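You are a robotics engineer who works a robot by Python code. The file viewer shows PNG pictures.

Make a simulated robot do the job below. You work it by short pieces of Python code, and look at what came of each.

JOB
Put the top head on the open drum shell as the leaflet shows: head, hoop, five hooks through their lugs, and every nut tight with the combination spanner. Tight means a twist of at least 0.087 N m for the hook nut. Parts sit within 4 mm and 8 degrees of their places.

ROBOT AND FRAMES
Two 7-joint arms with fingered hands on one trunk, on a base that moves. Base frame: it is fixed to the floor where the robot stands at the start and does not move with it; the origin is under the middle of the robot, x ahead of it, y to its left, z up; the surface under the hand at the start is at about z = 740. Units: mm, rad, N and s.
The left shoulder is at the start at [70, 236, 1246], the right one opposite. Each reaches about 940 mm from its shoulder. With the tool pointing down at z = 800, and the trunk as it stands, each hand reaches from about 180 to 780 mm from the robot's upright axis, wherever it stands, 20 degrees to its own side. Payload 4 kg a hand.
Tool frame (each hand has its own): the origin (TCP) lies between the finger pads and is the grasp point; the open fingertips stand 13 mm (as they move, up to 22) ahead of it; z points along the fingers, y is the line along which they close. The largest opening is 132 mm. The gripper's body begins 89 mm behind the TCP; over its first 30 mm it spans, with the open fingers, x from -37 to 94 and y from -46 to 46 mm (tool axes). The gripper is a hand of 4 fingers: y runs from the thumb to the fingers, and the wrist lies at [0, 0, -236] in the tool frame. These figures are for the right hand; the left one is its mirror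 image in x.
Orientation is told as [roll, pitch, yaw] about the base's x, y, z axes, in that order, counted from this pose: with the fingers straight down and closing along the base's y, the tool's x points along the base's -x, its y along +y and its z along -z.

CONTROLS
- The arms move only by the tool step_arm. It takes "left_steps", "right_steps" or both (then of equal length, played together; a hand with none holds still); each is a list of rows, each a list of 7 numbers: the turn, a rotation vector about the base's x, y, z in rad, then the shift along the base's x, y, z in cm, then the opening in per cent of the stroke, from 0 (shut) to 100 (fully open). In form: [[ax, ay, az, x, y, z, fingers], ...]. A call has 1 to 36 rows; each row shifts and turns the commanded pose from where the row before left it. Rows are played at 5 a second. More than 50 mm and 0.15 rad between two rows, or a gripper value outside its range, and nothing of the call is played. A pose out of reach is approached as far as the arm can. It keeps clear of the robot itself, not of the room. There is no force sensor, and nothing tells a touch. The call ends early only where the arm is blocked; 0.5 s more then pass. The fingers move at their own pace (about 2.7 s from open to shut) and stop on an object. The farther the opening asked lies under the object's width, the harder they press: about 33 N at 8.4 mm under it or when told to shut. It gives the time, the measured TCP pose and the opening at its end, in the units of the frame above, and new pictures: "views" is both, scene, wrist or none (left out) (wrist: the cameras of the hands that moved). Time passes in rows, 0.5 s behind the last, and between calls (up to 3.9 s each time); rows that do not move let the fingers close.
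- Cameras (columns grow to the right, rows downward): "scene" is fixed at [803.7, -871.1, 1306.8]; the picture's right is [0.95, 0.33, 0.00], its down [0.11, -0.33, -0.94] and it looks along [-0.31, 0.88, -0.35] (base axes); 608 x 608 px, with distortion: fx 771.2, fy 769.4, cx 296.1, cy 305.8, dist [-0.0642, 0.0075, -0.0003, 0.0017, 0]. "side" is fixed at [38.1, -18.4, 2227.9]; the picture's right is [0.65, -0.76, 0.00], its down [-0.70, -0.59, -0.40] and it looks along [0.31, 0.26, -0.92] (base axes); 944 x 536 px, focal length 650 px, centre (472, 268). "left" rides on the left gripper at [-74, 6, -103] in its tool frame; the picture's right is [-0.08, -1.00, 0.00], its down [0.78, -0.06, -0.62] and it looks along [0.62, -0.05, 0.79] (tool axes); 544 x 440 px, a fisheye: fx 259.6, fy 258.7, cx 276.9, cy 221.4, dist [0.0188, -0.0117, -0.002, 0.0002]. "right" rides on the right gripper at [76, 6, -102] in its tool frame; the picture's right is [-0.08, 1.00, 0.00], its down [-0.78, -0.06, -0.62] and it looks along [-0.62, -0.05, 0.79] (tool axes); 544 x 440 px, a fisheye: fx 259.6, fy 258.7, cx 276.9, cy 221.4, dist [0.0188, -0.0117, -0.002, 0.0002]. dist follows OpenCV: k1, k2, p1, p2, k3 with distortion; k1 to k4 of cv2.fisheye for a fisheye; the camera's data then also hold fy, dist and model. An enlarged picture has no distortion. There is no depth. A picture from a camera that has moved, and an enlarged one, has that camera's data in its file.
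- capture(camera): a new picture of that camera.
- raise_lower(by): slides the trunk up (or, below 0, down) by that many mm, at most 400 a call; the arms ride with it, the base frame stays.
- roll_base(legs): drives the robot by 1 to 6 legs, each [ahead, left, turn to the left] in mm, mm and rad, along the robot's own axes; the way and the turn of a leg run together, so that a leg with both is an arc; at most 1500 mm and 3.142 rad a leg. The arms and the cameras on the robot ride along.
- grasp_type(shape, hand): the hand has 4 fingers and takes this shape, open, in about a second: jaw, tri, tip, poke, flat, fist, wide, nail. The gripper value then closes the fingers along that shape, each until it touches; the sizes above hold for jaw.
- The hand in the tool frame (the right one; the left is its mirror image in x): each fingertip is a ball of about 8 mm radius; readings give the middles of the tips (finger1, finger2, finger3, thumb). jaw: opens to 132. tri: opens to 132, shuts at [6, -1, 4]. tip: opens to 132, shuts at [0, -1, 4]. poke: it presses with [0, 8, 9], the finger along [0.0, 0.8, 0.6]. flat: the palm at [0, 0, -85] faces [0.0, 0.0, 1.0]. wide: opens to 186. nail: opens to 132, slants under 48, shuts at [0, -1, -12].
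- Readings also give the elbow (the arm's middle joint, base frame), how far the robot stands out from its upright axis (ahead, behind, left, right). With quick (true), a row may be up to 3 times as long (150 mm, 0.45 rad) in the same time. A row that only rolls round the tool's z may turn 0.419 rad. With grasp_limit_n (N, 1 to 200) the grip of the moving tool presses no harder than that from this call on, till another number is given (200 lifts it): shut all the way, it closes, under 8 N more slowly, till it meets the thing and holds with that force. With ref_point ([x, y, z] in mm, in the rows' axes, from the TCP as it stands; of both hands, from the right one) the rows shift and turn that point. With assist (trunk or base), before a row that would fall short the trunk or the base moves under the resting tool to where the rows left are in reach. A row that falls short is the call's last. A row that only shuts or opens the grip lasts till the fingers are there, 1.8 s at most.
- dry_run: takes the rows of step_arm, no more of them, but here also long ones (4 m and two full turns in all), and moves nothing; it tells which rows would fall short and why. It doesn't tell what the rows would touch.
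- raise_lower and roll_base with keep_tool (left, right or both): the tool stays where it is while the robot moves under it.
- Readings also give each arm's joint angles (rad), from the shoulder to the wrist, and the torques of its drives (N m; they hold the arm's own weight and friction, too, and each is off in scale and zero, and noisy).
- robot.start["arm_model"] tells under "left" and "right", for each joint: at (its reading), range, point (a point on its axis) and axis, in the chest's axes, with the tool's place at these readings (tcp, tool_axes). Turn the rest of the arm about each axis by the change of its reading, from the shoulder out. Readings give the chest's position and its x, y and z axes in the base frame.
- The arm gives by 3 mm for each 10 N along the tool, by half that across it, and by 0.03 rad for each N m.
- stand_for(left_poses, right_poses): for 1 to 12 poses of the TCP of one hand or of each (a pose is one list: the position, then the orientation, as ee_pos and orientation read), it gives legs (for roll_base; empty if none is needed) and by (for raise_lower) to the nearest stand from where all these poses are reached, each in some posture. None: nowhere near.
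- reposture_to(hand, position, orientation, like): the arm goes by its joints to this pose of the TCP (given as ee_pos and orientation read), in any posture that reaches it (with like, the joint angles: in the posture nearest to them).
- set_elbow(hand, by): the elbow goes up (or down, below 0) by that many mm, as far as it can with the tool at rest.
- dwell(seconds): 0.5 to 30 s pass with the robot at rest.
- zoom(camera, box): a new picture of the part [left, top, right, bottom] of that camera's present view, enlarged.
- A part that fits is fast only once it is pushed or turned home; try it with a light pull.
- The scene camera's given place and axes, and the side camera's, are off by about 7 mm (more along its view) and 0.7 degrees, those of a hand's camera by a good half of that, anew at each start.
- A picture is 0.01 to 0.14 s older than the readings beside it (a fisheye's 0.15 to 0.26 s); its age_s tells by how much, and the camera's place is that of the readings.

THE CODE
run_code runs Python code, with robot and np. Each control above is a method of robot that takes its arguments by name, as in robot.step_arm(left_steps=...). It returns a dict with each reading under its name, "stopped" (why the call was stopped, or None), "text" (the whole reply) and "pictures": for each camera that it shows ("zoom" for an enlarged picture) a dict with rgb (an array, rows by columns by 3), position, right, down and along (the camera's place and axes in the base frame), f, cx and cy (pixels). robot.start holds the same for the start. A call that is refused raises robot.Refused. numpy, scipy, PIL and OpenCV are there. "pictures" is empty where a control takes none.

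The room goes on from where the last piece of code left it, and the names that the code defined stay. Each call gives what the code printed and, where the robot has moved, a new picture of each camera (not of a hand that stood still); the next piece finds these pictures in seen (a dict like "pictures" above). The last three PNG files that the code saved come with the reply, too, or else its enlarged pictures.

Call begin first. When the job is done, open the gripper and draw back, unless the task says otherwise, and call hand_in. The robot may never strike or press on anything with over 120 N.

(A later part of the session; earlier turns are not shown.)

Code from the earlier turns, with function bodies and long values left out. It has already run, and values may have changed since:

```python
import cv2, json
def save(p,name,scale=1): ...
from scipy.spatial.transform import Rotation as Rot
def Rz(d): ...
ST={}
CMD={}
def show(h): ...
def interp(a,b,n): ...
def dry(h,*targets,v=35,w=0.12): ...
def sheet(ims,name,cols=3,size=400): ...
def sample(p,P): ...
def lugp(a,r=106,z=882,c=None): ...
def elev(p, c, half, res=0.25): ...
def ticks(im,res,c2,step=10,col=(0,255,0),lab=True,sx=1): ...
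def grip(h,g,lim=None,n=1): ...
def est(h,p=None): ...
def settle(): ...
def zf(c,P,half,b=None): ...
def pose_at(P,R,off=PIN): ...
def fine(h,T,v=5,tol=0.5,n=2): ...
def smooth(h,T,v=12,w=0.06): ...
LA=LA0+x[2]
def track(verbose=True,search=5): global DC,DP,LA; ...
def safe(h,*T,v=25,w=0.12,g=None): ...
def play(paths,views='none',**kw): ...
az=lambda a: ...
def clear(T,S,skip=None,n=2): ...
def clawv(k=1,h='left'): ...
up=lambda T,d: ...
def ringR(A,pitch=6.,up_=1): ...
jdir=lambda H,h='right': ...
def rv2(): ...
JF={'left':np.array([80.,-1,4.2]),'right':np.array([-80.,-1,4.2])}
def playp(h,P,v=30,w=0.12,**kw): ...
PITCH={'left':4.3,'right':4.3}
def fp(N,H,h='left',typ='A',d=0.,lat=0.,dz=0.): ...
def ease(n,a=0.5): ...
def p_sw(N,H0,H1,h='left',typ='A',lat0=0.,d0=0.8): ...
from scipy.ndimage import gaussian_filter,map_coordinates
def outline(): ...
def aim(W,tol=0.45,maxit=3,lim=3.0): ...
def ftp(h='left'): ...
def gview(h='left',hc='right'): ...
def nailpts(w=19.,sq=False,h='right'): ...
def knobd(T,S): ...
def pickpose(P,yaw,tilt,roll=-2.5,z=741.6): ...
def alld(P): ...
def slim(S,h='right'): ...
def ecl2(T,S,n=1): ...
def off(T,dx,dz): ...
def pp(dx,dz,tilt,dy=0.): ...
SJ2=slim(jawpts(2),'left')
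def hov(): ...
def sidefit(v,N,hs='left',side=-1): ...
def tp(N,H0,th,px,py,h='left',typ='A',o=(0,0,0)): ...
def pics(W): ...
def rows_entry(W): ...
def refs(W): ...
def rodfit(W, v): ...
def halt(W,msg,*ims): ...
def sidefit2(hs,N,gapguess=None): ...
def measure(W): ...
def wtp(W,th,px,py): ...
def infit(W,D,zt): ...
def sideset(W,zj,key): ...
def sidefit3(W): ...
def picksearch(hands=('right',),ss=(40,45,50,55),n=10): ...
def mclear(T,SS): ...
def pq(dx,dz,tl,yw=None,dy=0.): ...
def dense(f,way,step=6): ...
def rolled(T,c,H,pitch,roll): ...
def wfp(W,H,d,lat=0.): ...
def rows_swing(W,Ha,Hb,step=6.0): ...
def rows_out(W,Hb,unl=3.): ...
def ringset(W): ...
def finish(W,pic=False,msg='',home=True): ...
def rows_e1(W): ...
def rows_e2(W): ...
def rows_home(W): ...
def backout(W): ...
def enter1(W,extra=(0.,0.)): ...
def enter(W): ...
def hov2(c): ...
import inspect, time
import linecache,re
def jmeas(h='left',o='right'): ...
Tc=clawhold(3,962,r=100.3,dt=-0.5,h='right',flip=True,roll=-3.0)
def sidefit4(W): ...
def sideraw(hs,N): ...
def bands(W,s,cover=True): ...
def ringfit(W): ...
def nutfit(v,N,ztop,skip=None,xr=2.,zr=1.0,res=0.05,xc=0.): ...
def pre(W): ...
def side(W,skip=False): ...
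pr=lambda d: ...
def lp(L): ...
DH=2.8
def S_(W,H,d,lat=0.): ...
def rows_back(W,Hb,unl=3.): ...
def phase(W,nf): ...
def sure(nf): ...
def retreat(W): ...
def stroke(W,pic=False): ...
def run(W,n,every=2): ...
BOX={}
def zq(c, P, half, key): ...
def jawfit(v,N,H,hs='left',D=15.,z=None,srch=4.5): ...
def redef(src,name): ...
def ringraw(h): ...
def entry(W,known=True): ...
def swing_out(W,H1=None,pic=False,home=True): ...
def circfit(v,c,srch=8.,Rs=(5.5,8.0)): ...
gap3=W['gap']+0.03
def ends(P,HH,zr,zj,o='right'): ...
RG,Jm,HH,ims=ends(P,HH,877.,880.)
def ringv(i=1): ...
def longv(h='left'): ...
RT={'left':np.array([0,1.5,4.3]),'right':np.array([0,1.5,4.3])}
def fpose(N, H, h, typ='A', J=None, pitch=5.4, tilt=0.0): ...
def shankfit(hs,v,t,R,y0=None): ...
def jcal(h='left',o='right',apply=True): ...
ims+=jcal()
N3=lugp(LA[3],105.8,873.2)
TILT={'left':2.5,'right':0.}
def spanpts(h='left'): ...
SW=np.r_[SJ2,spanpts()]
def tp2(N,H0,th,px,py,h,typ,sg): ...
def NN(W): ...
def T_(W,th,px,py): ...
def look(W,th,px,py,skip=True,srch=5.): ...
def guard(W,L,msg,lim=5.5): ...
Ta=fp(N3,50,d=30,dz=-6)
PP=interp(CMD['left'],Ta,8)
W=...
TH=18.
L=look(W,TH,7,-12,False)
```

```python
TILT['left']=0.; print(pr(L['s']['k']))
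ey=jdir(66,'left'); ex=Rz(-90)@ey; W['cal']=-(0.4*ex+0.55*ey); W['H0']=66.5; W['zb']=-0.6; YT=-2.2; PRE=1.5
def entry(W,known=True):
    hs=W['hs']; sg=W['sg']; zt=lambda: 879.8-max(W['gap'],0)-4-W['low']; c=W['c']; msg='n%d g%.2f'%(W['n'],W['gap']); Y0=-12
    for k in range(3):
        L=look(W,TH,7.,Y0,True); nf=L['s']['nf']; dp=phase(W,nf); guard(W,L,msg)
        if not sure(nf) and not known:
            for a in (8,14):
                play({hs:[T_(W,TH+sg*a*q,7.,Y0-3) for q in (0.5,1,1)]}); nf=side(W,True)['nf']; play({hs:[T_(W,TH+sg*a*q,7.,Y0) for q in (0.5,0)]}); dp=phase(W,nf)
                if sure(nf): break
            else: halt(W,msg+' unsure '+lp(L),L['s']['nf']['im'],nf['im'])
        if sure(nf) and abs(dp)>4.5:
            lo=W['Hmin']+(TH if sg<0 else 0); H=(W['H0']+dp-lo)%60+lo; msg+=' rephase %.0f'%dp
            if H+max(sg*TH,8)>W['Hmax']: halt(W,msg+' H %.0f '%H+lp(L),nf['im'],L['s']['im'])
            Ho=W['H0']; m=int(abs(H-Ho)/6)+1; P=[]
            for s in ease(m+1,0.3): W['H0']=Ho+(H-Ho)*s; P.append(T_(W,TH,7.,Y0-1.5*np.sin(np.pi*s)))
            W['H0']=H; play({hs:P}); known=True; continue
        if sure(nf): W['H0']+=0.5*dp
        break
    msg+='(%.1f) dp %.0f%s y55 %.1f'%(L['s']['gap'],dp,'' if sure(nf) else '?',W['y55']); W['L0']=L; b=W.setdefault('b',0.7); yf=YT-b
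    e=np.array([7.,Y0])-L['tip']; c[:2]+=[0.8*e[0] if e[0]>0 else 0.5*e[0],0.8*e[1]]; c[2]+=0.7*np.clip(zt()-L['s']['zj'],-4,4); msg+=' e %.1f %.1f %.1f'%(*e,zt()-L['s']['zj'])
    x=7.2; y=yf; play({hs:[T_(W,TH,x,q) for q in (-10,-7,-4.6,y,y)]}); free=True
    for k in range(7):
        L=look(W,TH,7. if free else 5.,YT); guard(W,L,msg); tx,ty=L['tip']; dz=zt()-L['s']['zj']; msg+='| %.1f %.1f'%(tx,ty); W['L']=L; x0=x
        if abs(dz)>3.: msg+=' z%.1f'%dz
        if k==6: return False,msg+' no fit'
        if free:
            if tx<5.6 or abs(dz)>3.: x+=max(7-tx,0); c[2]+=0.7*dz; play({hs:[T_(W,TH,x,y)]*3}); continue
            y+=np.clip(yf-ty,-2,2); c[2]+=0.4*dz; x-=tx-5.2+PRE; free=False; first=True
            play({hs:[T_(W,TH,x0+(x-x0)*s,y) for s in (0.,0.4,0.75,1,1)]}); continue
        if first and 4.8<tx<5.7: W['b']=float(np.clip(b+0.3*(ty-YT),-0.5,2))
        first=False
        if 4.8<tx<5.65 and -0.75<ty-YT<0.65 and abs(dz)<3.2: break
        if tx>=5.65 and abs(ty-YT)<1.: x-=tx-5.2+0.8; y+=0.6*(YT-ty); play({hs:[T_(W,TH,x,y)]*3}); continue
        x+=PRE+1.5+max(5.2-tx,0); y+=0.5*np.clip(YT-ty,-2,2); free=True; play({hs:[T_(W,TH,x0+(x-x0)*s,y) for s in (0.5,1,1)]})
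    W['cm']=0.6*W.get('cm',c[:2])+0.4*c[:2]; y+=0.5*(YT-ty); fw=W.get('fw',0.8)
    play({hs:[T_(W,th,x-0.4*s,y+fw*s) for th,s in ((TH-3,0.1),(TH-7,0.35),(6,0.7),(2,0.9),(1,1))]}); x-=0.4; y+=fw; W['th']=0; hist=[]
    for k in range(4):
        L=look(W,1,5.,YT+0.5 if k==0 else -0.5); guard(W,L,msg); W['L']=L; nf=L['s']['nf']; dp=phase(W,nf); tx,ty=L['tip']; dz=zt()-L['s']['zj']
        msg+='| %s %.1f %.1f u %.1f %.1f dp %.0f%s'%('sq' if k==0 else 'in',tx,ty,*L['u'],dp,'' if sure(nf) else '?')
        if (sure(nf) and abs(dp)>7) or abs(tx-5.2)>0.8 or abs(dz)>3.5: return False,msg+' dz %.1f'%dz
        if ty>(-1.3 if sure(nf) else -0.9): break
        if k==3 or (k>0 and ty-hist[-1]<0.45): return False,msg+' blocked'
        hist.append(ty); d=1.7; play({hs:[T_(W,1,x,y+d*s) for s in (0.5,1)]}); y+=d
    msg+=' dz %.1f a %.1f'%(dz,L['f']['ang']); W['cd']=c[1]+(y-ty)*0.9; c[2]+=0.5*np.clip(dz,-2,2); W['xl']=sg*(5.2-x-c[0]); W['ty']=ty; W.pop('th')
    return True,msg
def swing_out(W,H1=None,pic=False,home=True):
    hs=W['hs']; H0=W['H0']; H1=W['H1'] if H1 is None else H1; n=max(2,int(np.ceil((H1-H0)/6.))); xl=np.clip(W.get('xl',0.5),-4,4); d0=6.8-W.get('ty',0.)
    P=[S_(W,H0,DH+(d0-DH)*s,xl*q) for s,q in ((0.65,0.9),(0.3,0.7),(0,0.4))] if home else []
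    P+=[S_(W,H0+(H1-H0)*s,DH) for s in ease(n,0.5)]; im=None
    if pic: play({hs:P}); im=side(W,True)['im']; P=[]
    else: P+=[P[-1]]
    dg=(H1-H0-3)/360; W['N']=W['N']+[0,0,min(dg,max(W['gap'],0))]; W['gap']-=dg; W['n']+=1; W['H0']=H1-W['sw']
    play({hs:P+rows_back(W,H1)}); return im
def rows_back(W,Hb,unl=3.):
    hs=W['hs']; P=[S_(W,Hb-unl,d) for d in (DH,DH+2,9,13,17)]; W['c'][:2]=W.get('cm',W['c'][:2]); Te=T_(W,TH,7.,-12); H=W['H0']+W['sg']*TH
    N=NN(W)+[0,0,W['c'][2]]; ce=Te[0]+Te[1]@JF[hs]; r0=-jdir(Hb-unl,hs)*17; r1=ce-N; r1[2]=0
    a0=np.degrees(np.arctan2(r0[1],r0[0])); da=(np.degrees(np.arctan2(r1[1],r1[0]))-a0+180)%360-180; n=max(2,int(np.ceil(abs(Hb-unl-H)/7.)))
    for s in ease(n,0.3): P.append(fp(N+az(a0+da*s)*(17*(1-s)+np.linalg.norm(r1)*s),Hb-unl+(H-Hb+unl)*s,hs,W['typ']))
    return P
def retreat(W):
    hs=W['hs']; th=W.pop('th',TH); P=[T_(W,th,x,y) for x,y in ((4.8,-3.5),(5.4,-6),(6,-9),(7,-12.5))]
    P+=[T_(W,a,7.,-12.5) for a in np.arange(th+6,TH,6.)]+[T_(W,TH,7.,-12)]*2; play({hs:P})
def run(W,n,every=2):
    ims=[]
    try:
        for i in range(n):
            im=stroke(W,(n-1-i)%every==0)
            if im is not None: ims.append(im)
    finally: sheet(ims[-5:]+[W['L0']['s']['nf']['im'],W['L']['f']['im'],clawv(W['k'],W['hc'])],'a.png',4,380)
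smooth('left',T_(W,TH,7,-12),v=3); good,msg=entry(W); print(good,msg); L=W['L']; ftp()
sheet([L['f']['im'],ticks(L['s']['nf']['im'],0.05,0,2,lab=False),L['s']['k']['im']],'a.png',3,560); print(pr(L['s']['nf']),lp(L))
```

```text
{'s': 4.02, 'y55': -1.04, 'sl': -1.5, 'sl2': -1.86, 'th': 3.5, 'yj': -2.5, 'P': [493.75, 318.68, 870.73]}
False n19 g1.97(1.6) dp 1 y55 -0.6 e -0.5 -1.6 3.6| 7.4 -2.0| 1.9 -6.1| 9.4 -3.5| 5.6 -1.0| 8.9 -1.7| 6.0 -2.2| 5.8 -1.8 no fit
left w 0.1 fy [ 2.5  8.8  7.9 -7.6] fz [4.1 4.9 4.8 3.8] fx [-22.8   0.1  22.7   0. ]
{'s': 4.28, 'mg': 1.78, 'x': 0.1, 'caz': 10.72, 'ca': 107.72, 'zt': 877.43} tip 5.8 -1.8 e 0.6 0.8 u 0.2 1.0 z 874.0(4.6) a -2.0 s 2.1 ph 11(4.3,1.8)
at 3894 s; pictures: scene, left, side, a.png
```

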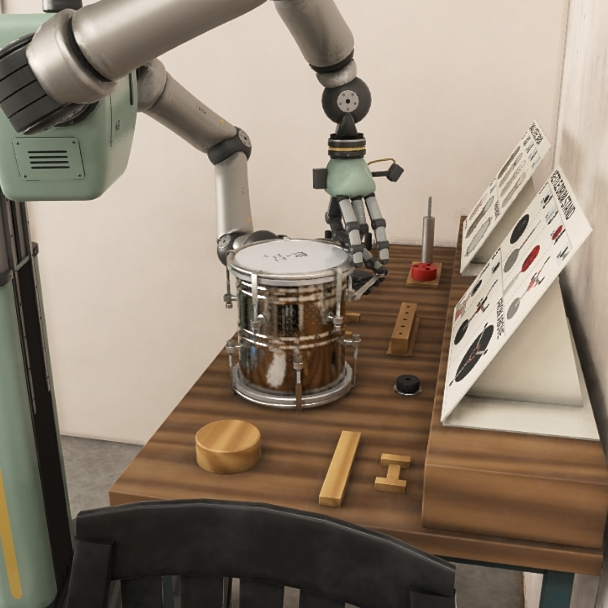

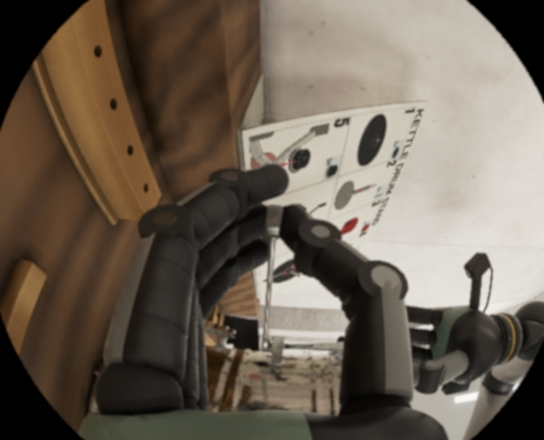

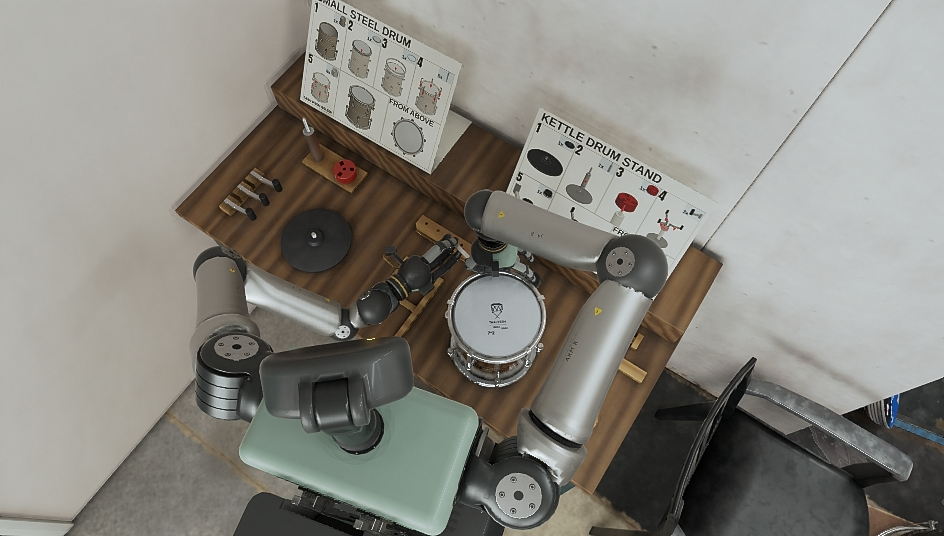

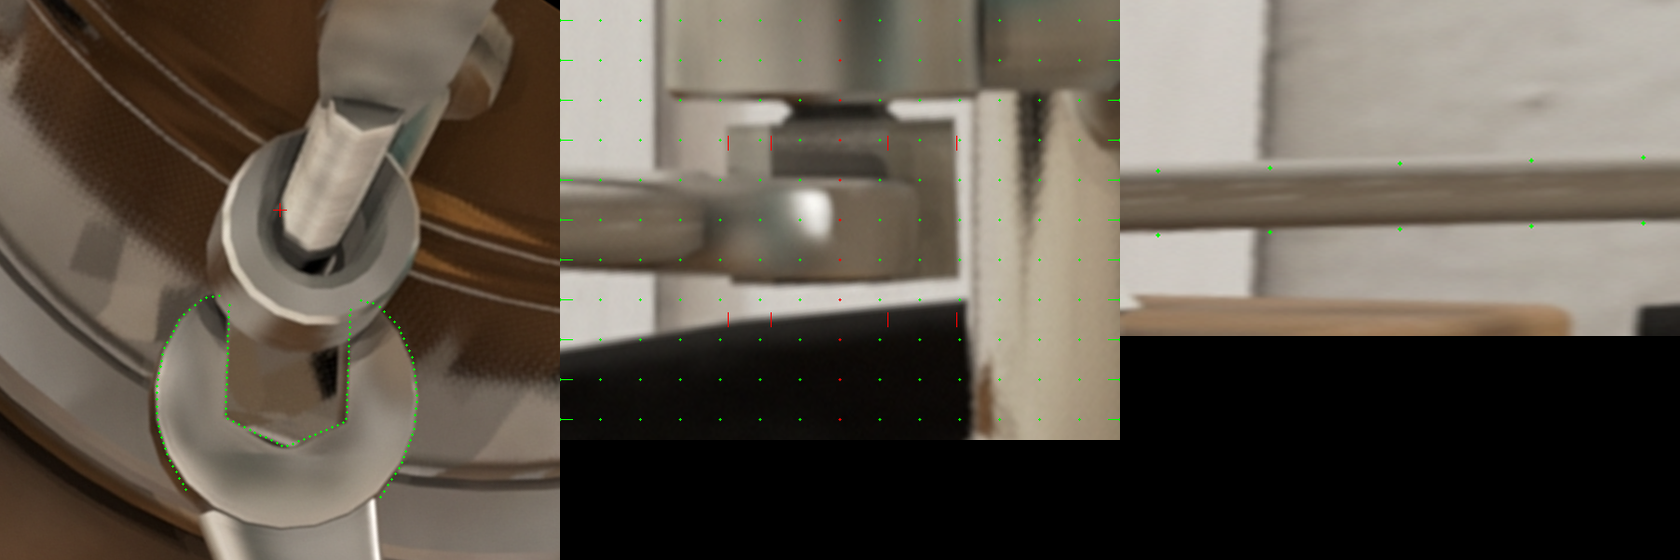

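```python
W['th']=TH; retreat(W); ims=[]
for th,x,y in [(18,7,-16),(18,7.2,-12),(18,3.5,-12),(18,8,-12),(18,3.5,-12),(1,3.5,-11.5),(1,3.5,-10),(18,7,-16),(18,7.2,-12),(18,3.5,-12),(1,3.5,-11.5),(1,3.5,-10)]:
    playp('left',[T_(W,th,x,y)],v=1.3 if abs(th-18)<1 and np.linalg.norm(T_(W,th,x,y)[0]-CMD['left'][0])<8 else 12,w=0.07)
    L=look(W,th,x,y,True); t,R=est('left'); T=CMD['left']; eh=(t+R@JF['left'])-(T[0]+T[1]@JF['left']); ey=jdir(W['H0'],'left'); ex=Rz(-90)@ey
    print(th,x,y,lp(L),'y55 %.1f'%W['y55'],'enc %.1f %.1f %.1f'%(eh@ex,eh@ey,eh[2])); ims.append(L['f']['im'])
print(W['c']); sheet(ims,'a.png',4,400)
```

```text
18 7 -16 tip 10.4 -14.2 e 3.1 2.3 u 0.2 1.1 z 873.2(4.5) a -2.0 s 3.2 ph 9(7.4,2.9) y55 -0.6 enc 1.5 1.3 -0.8
18 7.2 -12 tip 10.4 -11.0 e 2.9 1.5 u 0.2 1.1 z 873.0(4.5) a -1.5 s 2.6 ph 9(6.8,3.0) y55 -0.2 enc 1.6 0.9 -0.4
18 3.5 -12 tip 6.2 -11.0 e 2.5 1.5 u 0.2 1.1 z 873.8(4.3) a -1.5 s 2.6 ph 9(8.1,2.5) y55 -0.4 enc 0.7 1.2 0.3
18 8 -12 tip 11.5 -10.1 e 3.2 2.4 u 0.2 1.1 z 872.9(4.5) a -1.5 s 2.7 ph 9(6.9,3.2) y55 -0.2 enc 1.5 1.1 0.3
18 3.5 -12 tip 6.8 -10.4 e 3.1 2.1 u 0.2 1.0 z 873.0(4.3) a -1.5 s 2.5 ph 10(7.3,3.1) y55 -0.5 enc 1.5 0.8 -1.0
1 3.5 -11.5 tip 8.6 -9.5 e 5.0 2.3 u 0.2 0.9 z 872.4(3.5) a -3.5 s 2.3 ph 4(3.6,0.5) y55 -0.4 enc -0.3 1.2 -1.1
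1 3.5 -10 tip 8.7 -8.4 e 5.1 2.0 u 0.3 1.0 z 875.1(3.4) a -3.5 s 2.3 ph 7(6.2,2.0) y55 -2.0 enc 1.0 1.4 -1.3
18 7 -16 tip 11.3 -14.4 e 4.1 2.0 u 0.2 1.0 z 874.9(4.5) a -3.0 s 3.2 ph 11(7.4,1.5) y55 -1.8 enc 1.6 -0.2 -1.1
18 7.2 -12 tip 11.8 -9.2 e 4.4 3.3 u 0.2 1.1 z 874.4(4.7) a -3.0 s 2.2 ph 10(7.3,2.7) y55 -1.0 enc 2.0 1.0 -0.0
18 3.5 -12 tip 7.0 -10.8 e 3.2 1.7 u 0.2 1.0 z 874.3(4.4) a -3.0 s 2.6 ph 9(7.8,2.0) y55 -1.2 enc -0.4 -0.6 -0.8
1 3.5 -11.5 tip 8.0 -10.0 e 4.3 1.9 u 0.2 0.9 z 875.3(3.6) a -3.0 s 2.4 ph 9(4.8,0.9) y55 -1.7 enc 0.8 1.0 -0.5
1 3.5 -10 tip 3.5 -9.4 e -0.2 1.0 u 0.3 1.0 z 872.8(3.7) a 0.0 s 2.4 ph 8(2.6,0.5) y55 -0.1 enc -0.8 0.4 -0.2
[-0.273 -1.269  3.449]
at 3914 s; pictures: scene, left, side, a.png
```

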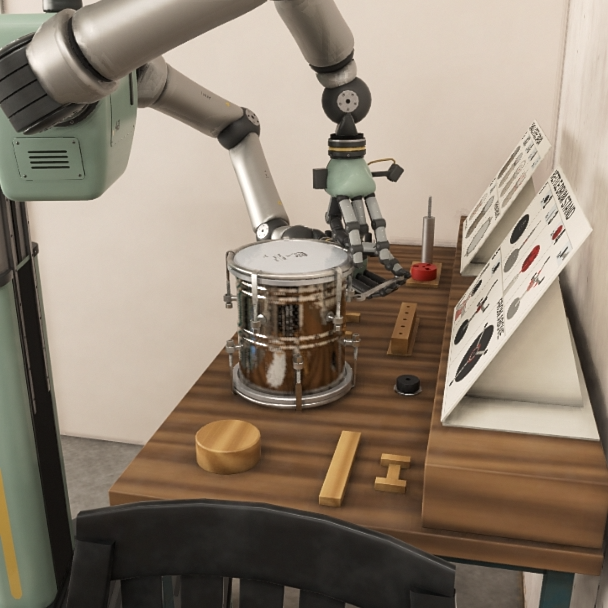

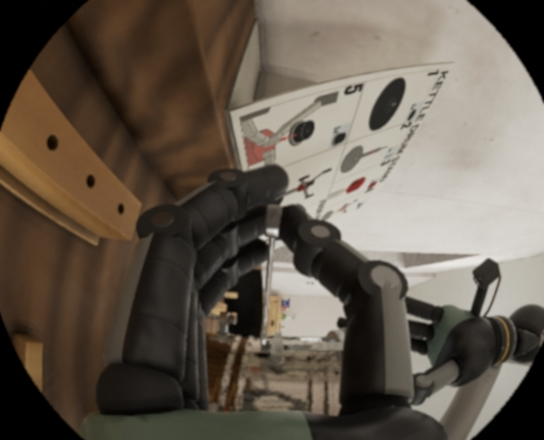

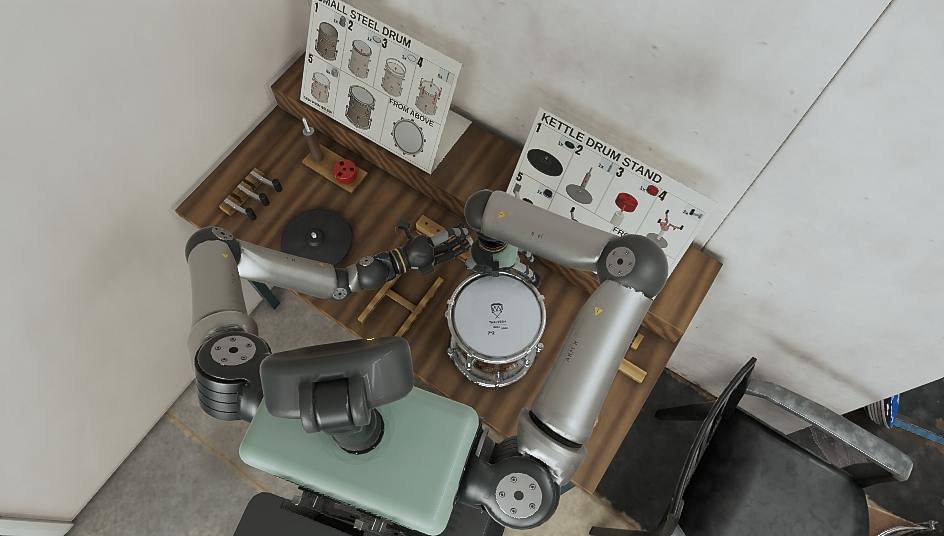

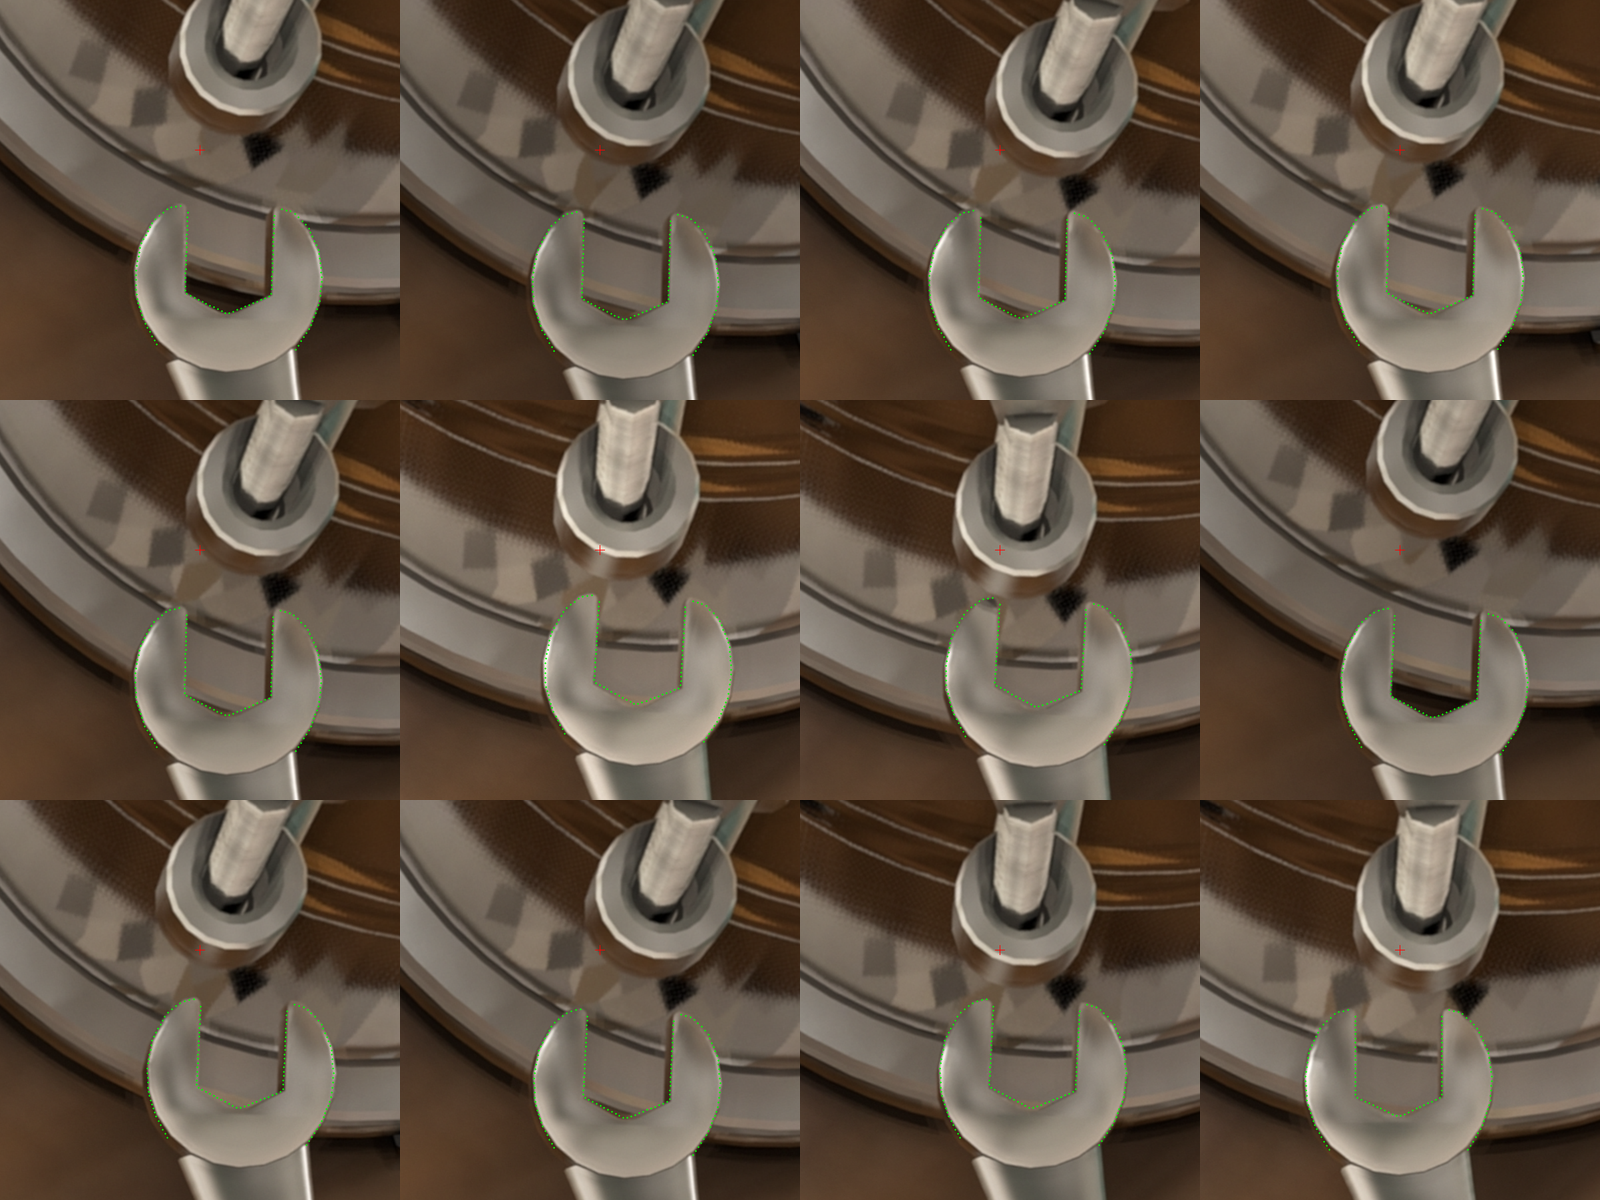

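```python
def rehearse(seq):
    for th,x,y in seq:
        playp('left',[T_(W,th,x,y)],v=1.5 if np.linalg.norm(T_(W,th,x,y)[0]-CMD['left'][0])<8 else 12,w=0.07)
        L=look(W,th,x,y,True,7.); t,R=est('left'); T=CMD['left']; eh=(t+R@JF['left'])-(T[0]+T[1]@JF['left']); ey=jdir(W['H0'],'left'); ex=Rz(-90)@ey
        print(th,x,y,'e %.1f %.1f z %.1f a %.1f y55 %.1f'%(*L['e'],L['s']['zj'],L['f']['ang'],W['y55']),'enc %.1f %.1f %.1f'%(eh@ex,eh@ey,eh[2]),np.array(ST['left_fingertips'])[:,1])
    return L
playp('left',[T_(W,1,5,-18)],v=4); W['c'][2]-=3
grip('left',0,14,n=3); W['y55']=None
L=rehearse([(1,5,-17),(18,7,-16),(18,7.2,-14),(18,3.5,-14),(1,3.5,-14),(1,3.5,-12.5),(18,7,-16),(18,3.5,-14),(1,3.5,-14),(1,3.5,-12.5)])
save(longv(),'b.png')
```

```text
1 5 -17 e 5.1 1.4 z 874.7 a -3.5 y55 -3.6 enc 0.1 0.4 -0.6 [ 1.5  8.8  8.1 -8.5]
18 7 -16 e 4.3 3.8 z 872.4 a -2.5 y55 -2.3 enc 1.2 1.9 -0.4 [ 1.   8.8  7.8 -8.2]
18 7.2 -14 e 3.8 2.6 z 872.8 a -2.5 y55 -2.1 enc 0.5 0.4 -0.3 [ 1.   8.8  7.8 -8.2]
18 3.5 -14 e 3.9 2.7 z 872.8 a -3.0 y55 -1.9 enc 0.5 1.5 -1.4 [ 1.   8.8  7.8 -8.2]
1 3.5 -14 e 4.3 1.4 z 873.3 a -3.5 y55 -2.9 enc 0.4 0.9 -1.0 [ 1.   8.8  7.8 -8.2]
1 3.5 -12.5 e 4.3 1.1 z 873.2 a -3.5 y55 -2.6 enc 0.8 0.9 0.2 [ 1.   8.8  7.8 -8.2]
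18 7 -16 e 1.7 2.1 z 872.1 a -0.5 y55 -2.0 enc 0.4 1.3 -1.3 [ 1.1  7.1  8.6 -7.7]
18 3.5 -14 e 0.3 0.7 z 871.8 a 0.0 y55 -1.4 enc -0.0 0.6 -0.3 [ 1.1  7.1  8.6 -7.7]
1 3.5 -14 e -0.1 1.1 z 870.7 a -1.5 y55 -0.9 enc -0.3 1.0 -0.5 [ 1.1  7.1  8.6 -7.7]
1 3.5 -12.5 e 0.1 0.9 z 870.6 a -0.5 y55 -0.8 enc -1.0 0.3 -0.3 [ 1.1  7.1  8.6 -7.7]
at 3931 s; pictures: scene, left, side, b.png
```

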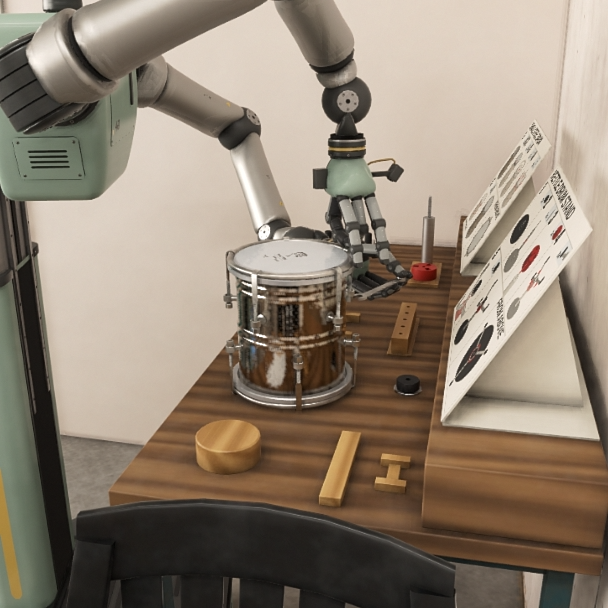

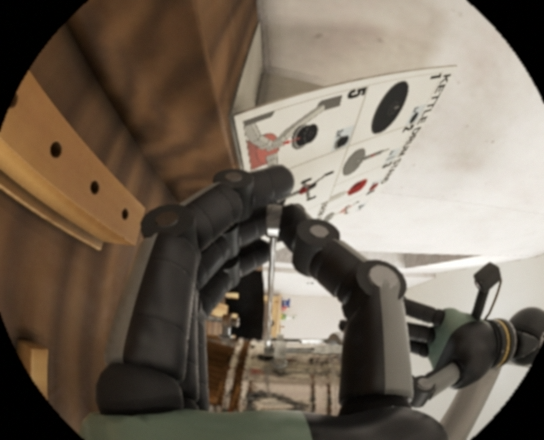

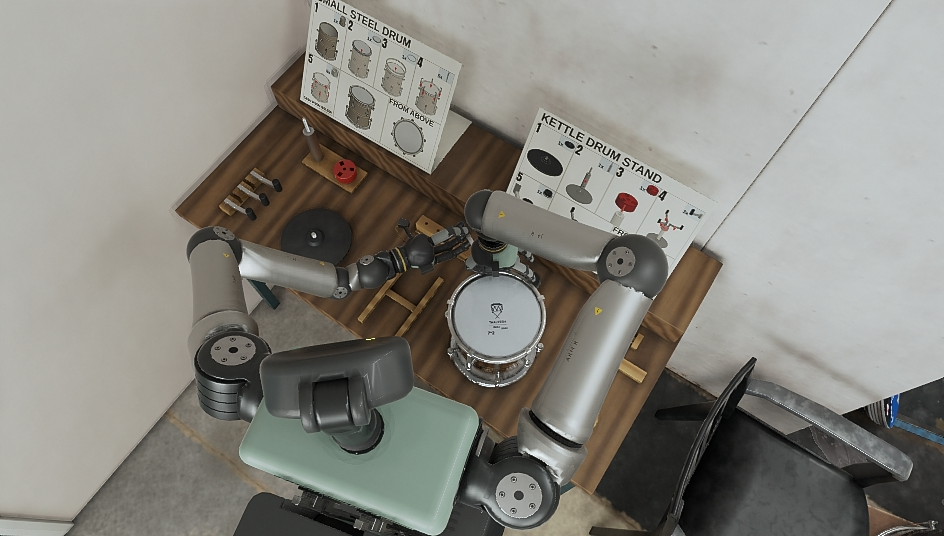

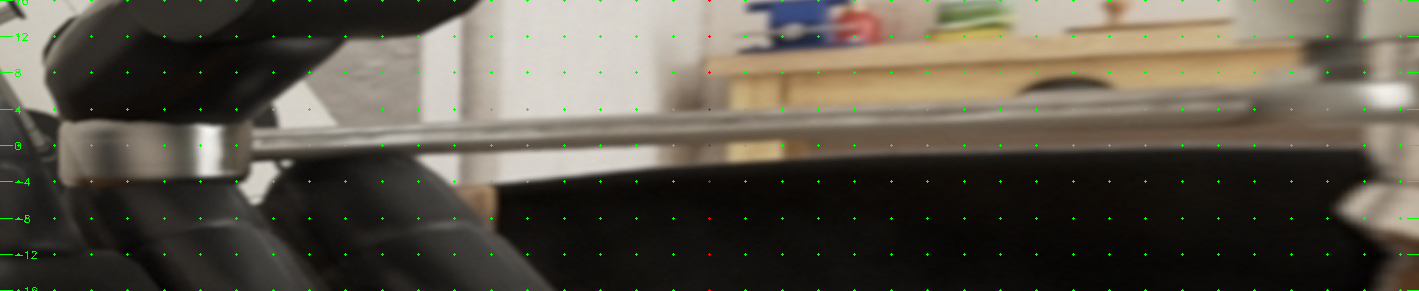

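```python
grip('left',0,11,n=2)
TILTF={'left':lambda H:2.5*np.clip((42-H)/18,0,1),'right':lambda H:0.}
redef(inspect.getsource(fpose).replace("TILT[h]","TILTF[h](H)"),'fpose')
LOOKS=[]
_look=look
def look(W,*a,**k):
    L=_look(W,*a,**k); LOOKS.append([L['f']['im'],L['s']['nf']['im']]); del LOOKS[:-12]; return L
JF['left']=np.array([123.2,-3.0,6.0]); RT['left']=np.array([0,0.8,4.3]); TH=16.; YT=-2.4; PRE=2.5
W.update(sg=-1,H0=84.,H1=99.,Hmin=18.,Hmax=101.,b=0.,fw=1.2,id=2); W['c']=np.array([0,0,1.]); W.pop('cm',None); W['gap']-=0.05
playp('left',[fp(W['N'],68,d=24),T_(W,TH,7,-15),T_(W,TH,7,-12)],v=4); refs(W); ey=jdir(66,'left'); W['cal']=W['cal']+ey*1.0+0.2*(Rz(-90)@ey)
good,msg=entry(W); print(good,msg); L=W['L']; ftp(); print(W['c'])
sheet([q for p in LOOKS[-6:] for q in p],'a.png',4,400)
```

```text
Traceback (most recent call last):
  File "code531", line 11, in <module>
    good,msg=entry(W); print(good,msg); L=W['L']; ftp(); print(W['c'])
             ~~~~~^^^
  File "code528", line 39, in entry
    L=look(W,1,5.,YT+0.5 if k==0 else -0.5); guard(W,L,msg); W['L']=L; nf=L['s']['nf']; dp=phase(W,nf); tx,ty=L['tip']; dz=zt()-L['s']['zj']
                                             ~~~~~^^^^^^^^^
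  File "code527", line 22, in guard
    if f['s']<1.3 or s['sc']<2.5 or np.abs(L['e']).max()>lim or abs(f['ang']-W['ang0'])>5 or np.abs(L['ld']).max()>W.get('lugmax',1.0) or not 14<ft[1,1]-ft[3,1]<21: halt(W,'guard '+msg+' | '+lp(L)+' lug %s fy %s'%(L['ld'],ft[:,1]),f['im'],s['im'],s['k']['im'],s['nf']['im'])
                                                                                                                                                                     ~~~~^^^^^^^^^^^^^^^^^^^^^^^^^^^^^^^^^^^^^^^^^^^^^^^^^^^^^^^^^^^^^^^^^^^^^^^^^^^^^^^^^^^^^^^^^^^^^^^^^^^^^^^^^
  File "code463", line 15, in halt
    sheet(list(ims),'c.png',2,600); raise RuntimeError(msg)
                                    ^^^^^^^^^^^^^^^^^^^^^^^
RuntimeError: guard n19 g1.92(1.3) dp -3 y55 -2.1 e 2.5 -2.0 -1.6| 7.2 -3.0| 4.9 -2.5| sq 4.6 -2.8 u -0.1 0.1 dp 6 | tip 4.5 -3.0 e 0.0 -0.9 u 0.4 1.1 z 872.7(3.9) a 3.0 s 2.1 ph 18(7.2,2.7) lug [-0.725 -0.68 ] fy [ 0.6  5.6  5.  -5.5]
at 3940 s; pictures: scene, left, side, c.png
```

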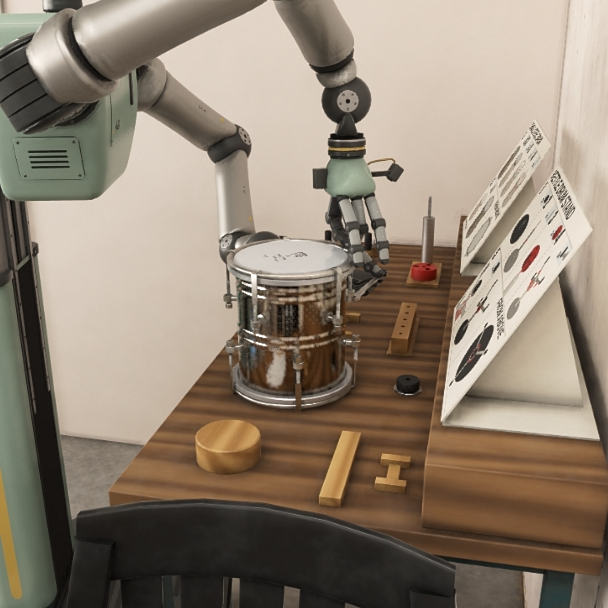

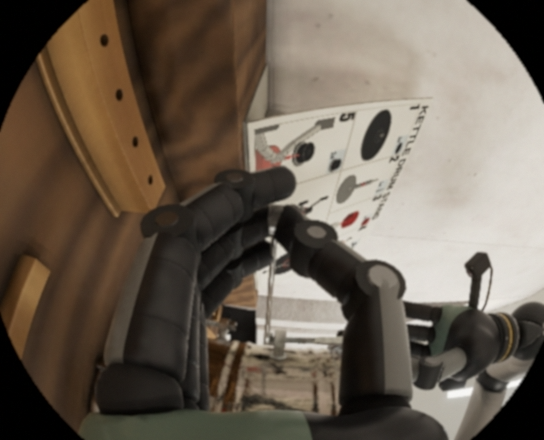

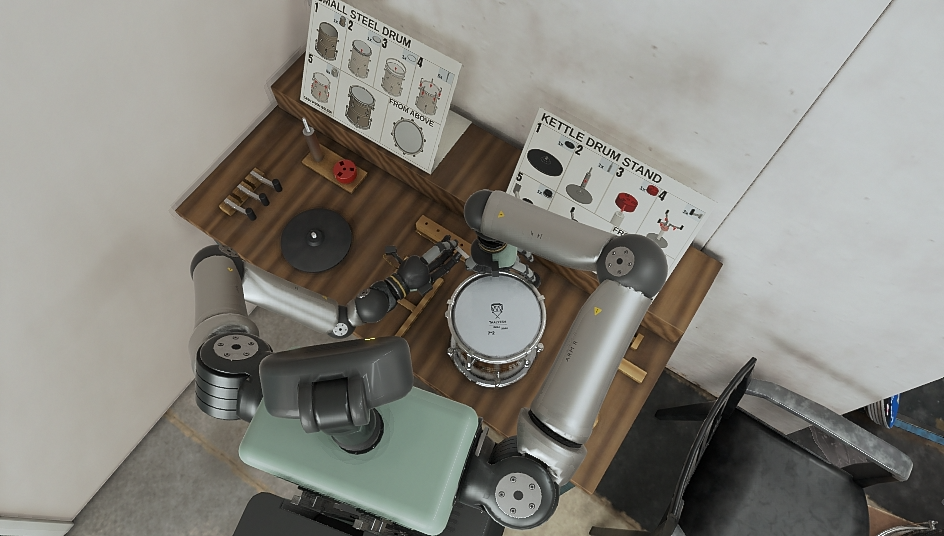

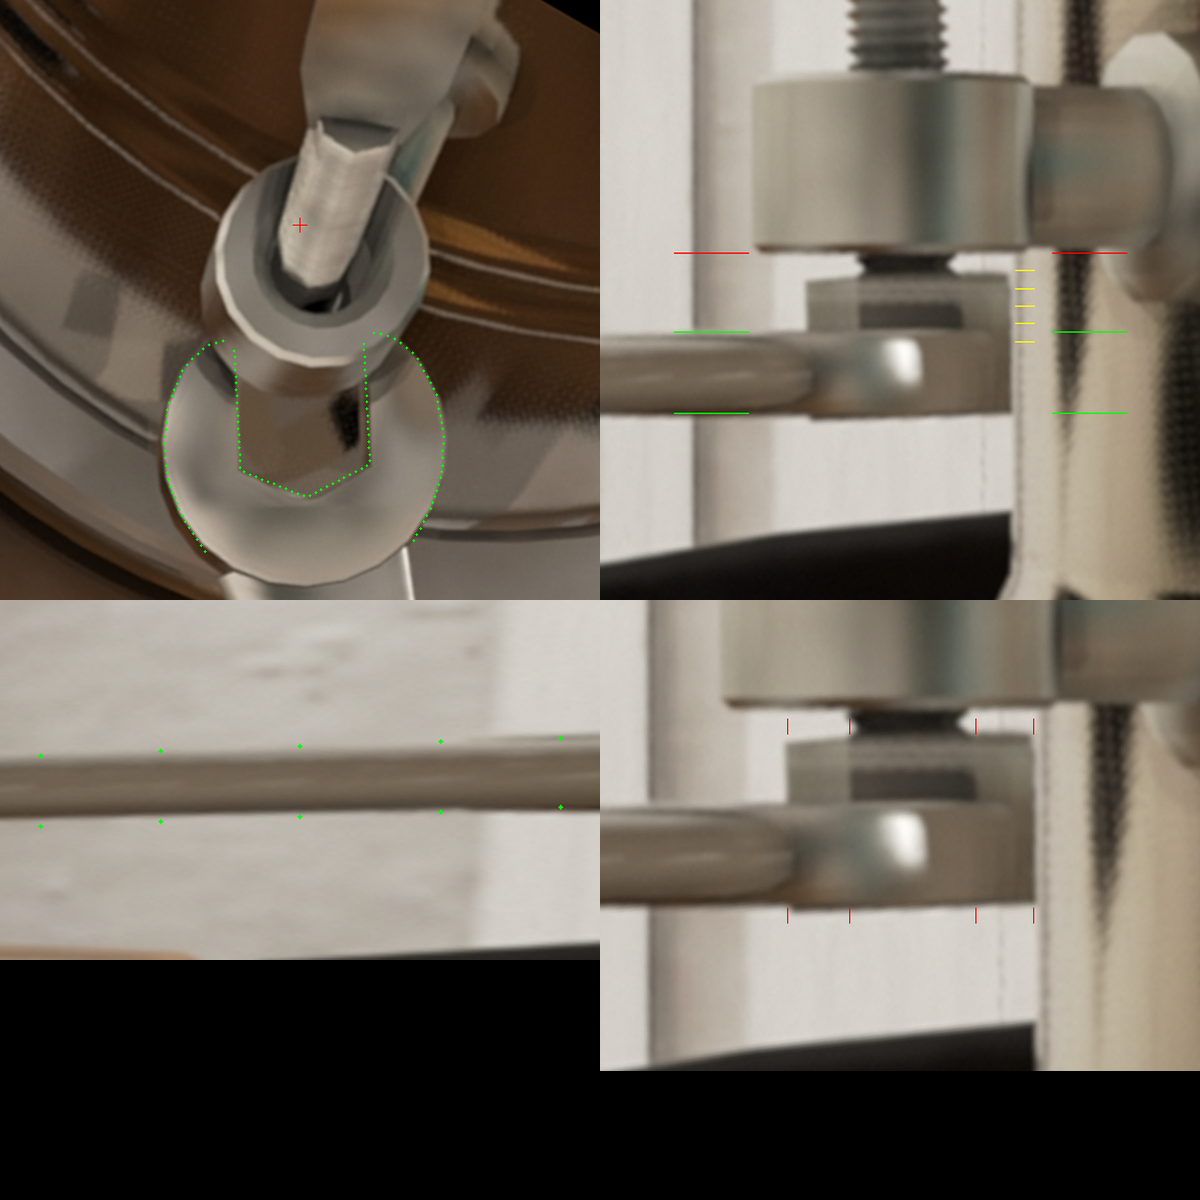

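```python
play({'left':[T_(W,1,x,y) for x,y in ((3,-3.5),(4,-6),(5,-9),(5,-13),(5,-17))]}); grip('left',0,7,n=2); settle(); ftp()
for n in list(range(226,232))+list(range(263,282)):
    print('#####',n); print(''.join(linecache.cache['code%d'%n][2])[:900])
```

```text
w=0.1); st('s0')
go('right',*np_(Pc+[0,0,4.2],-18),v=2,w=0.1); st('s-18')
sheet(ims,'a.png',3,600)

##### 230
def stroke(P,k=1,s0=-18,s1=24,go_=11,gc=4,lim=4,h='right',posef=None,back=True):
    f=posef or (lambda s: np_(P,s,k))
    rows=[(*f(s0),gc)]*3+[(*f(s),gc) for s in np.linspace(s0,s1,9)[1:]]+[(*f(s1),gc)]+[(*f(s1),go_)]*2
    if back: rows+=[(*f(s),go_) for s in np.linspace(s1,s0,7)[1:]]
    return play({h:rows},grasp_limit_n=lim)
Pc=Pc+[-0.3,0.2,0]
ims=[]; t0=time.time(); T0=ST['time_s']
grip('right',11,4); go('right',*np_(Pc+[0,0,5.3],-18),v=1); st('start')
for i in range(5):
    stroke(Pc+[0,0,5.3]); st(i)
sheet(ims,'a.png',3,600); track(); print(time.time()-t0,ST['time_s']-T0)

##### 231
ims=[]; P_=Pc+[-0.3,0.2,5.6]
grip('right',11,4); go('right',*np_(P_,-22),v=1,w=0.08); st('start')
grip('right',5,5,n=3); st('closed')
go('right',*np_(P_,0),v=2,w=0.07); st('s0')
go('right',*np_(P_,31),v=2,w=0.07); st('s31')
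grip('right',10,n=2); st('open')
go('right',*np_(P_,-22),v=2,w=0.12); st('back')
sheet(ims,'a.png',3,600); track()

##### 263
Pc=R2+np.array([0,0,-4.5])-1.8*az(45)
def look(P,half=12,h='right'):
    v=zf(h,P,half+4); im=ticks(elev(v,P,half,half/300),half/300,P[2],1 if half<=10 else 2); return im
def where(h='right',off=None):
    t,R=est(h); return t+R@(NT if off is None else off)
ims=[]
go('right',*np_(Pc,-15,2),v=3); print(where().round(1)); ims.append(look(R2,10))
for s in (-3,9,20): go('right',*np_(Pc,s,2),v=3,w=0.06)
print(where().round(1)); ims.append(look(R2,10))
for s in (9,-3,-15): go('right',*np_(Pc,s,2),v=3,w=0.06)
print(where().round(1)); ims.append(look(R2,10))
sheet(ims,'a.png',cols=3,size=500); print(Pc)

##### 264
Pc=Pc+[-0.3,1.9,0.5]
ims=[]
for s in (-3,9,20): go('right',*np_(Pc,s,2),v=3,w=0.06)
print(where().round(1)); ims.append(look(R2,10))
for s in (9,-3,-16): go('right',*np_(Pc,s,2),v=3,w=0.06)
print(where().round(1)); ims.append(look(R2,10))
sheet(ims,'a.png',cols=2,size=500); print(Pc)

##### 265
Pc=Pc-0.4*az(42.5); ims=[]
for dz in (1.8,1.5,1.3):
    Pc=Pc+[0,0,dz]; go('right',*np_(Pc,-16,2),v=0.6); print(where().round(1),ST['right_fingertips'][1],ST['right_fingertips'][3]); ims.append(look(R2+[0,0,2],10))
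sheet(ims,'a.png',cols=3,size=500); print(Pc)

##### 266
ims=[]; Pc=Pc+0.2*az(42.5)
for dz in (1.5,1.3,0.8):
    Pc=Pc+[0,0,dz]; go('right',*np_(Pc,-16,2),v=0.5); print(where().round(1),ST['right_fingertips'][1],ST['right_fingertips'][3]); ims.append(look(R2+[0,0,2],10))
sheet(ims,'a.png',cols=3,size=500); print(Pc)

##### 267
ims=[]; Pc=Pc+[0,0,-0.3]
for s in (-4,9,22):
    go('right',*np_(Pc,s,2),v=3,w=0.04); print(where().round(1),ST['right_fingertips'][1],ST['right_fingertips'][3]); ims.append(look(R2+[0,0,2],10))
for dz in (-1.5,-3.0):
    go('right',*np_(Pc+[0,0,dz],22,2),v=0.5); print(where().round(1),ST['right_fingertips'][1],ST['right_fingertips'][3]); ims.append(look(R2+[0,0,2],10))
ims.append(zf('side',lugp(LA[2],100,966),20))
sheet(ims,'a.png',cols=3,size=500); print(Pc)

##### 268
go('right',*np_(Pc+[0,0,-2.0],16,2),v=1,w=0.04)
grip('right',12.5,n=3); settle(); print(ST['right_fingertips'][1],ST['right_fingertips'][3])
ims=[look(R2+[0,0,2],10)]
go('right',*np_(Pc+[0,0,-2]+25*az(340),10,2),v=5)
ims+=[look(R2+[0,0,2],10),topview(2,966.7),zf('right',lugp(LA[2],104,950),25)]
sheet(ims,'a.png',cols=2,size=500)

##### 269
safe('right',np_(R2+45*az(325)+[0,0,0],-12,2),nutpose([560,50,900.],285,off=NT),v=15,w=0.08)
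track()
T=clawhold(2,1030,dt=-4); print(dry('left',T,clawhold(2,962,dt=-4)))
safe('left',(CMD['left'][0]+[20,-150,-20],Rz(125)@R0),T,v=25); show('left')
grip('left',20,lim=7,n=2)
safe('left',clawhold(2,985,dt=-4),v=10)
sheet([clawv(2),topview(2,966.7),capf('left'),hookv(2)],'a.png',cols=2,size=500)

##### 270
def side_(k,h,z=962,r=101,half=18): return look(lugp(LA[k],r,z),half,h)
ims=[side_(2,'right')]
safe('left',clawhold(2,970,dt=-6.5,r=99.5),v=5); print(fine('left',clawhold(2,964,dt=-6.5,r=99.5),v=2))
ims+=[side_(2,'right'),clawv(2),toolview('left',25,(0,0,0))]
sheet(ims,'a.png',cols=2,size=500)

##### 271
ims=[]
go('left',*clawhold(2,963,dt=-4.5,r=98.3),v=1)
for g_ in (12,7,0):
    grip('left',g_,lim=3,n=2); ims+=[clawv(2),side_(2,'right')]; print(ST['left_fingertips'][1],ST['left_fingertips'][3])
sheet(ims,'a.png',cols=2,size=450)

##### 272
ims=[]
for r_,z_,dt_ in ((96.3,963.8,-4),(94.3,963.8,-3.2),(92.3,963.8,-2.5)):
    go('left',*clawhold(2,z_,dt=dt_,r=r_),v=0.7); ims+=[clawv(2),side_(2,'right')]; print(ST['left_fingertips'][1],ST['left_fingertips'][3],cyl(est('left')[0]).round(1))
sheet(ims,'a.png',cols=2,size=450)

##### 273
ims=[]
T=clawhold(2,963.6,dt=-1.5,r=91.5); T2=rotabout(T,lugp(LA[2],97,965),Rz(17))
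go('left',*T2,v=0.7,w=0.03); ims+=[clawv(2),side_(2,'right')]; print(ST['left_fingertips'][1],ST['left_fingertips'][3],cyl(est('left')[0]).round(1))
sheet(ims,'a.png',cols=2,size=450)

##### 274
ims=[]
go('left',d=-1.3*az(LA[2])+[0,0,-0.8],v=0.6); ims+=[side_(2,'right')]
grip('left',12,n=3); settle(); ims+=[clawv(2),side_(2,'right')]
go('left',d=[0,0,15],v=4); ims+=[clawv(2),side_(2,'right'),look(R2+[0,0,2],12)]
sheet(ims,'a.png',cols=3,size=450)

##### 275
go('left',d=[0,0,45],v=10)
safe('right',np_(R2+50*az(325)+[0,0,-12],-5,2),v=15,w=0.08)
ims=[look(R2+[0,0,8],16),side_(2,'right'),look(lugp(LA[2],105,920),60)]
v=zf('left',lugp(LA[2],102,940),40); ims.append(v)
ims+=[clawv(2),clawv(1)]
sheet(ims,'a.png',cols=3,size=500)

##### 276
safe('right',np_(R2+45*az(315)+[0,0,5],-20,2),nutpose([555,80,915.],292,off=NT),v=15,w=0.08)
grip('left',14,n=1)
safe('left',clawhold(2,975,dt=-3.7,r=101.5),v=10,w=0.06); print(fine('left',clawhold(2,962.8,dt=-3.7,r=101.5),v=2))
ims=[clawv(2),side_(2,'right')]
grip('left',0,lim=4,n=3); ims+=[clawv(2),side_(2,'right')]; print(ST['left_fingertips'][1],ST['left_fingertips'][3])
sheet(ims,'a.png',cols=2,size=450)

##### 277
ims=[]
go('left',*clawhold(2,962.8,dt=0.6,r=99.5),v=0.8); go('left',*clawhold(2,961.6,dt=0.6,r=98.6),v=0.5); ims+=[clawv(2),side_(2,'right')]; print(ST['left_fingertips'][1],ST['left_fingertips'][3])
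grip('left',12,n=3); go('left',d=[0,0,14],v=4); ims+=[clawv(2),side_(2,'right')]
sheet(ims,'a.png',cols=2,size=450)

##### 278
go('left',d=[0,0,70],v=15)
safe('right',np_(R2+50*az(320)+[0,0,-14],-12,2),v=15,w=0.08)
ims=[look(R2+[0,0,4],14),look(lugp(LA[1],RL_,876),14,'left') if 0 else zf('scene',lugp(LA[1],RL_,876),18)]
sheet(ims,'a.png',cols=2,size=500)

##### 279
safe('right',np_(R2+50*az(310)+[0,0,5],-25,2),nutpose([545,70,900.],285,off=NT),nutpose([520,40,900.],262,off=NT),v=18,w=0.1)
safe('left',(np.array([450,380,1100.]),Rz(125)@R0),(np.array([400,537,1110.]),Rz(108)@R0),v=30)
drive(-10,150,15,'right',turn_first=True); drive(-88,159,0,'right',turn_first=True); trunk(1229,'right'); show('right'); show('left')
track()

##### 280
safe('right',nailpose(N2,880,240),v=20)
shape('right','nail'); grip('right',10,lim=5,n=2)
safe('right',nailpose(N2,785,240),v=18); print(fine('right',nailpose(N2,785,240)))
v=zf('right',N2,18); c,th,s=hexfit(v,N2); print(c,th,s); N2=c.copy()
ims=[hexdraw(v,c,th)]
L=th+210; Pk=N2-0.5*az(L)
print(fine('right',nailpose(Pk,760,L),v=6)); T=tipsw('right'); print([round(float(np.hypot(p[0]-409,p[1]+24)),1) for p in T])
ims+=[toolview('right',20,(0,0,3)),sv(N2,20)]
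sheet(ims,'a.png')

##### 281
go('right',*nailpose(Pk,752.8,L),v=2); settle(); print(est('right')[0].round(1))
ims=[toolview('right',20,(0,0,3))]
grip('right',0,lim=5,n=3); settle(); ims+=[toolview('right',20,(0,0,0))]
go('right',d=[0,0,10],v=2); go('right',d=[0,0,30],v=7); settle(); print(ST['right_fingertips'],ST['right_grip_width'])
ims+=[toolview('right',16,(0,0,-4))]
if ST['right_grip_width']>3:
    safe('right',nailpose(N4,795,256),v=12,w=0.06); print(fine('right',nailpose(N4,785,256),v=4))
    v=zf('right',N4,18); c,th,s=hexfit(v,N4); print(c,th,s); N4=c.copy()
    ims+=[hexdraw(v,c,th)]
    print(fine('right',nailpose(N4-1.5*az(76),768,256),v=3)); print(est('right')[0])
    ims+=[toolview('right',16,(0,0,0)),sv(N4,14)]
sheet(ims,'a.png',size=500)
at 3942 s; pictures: scene, left, side
```

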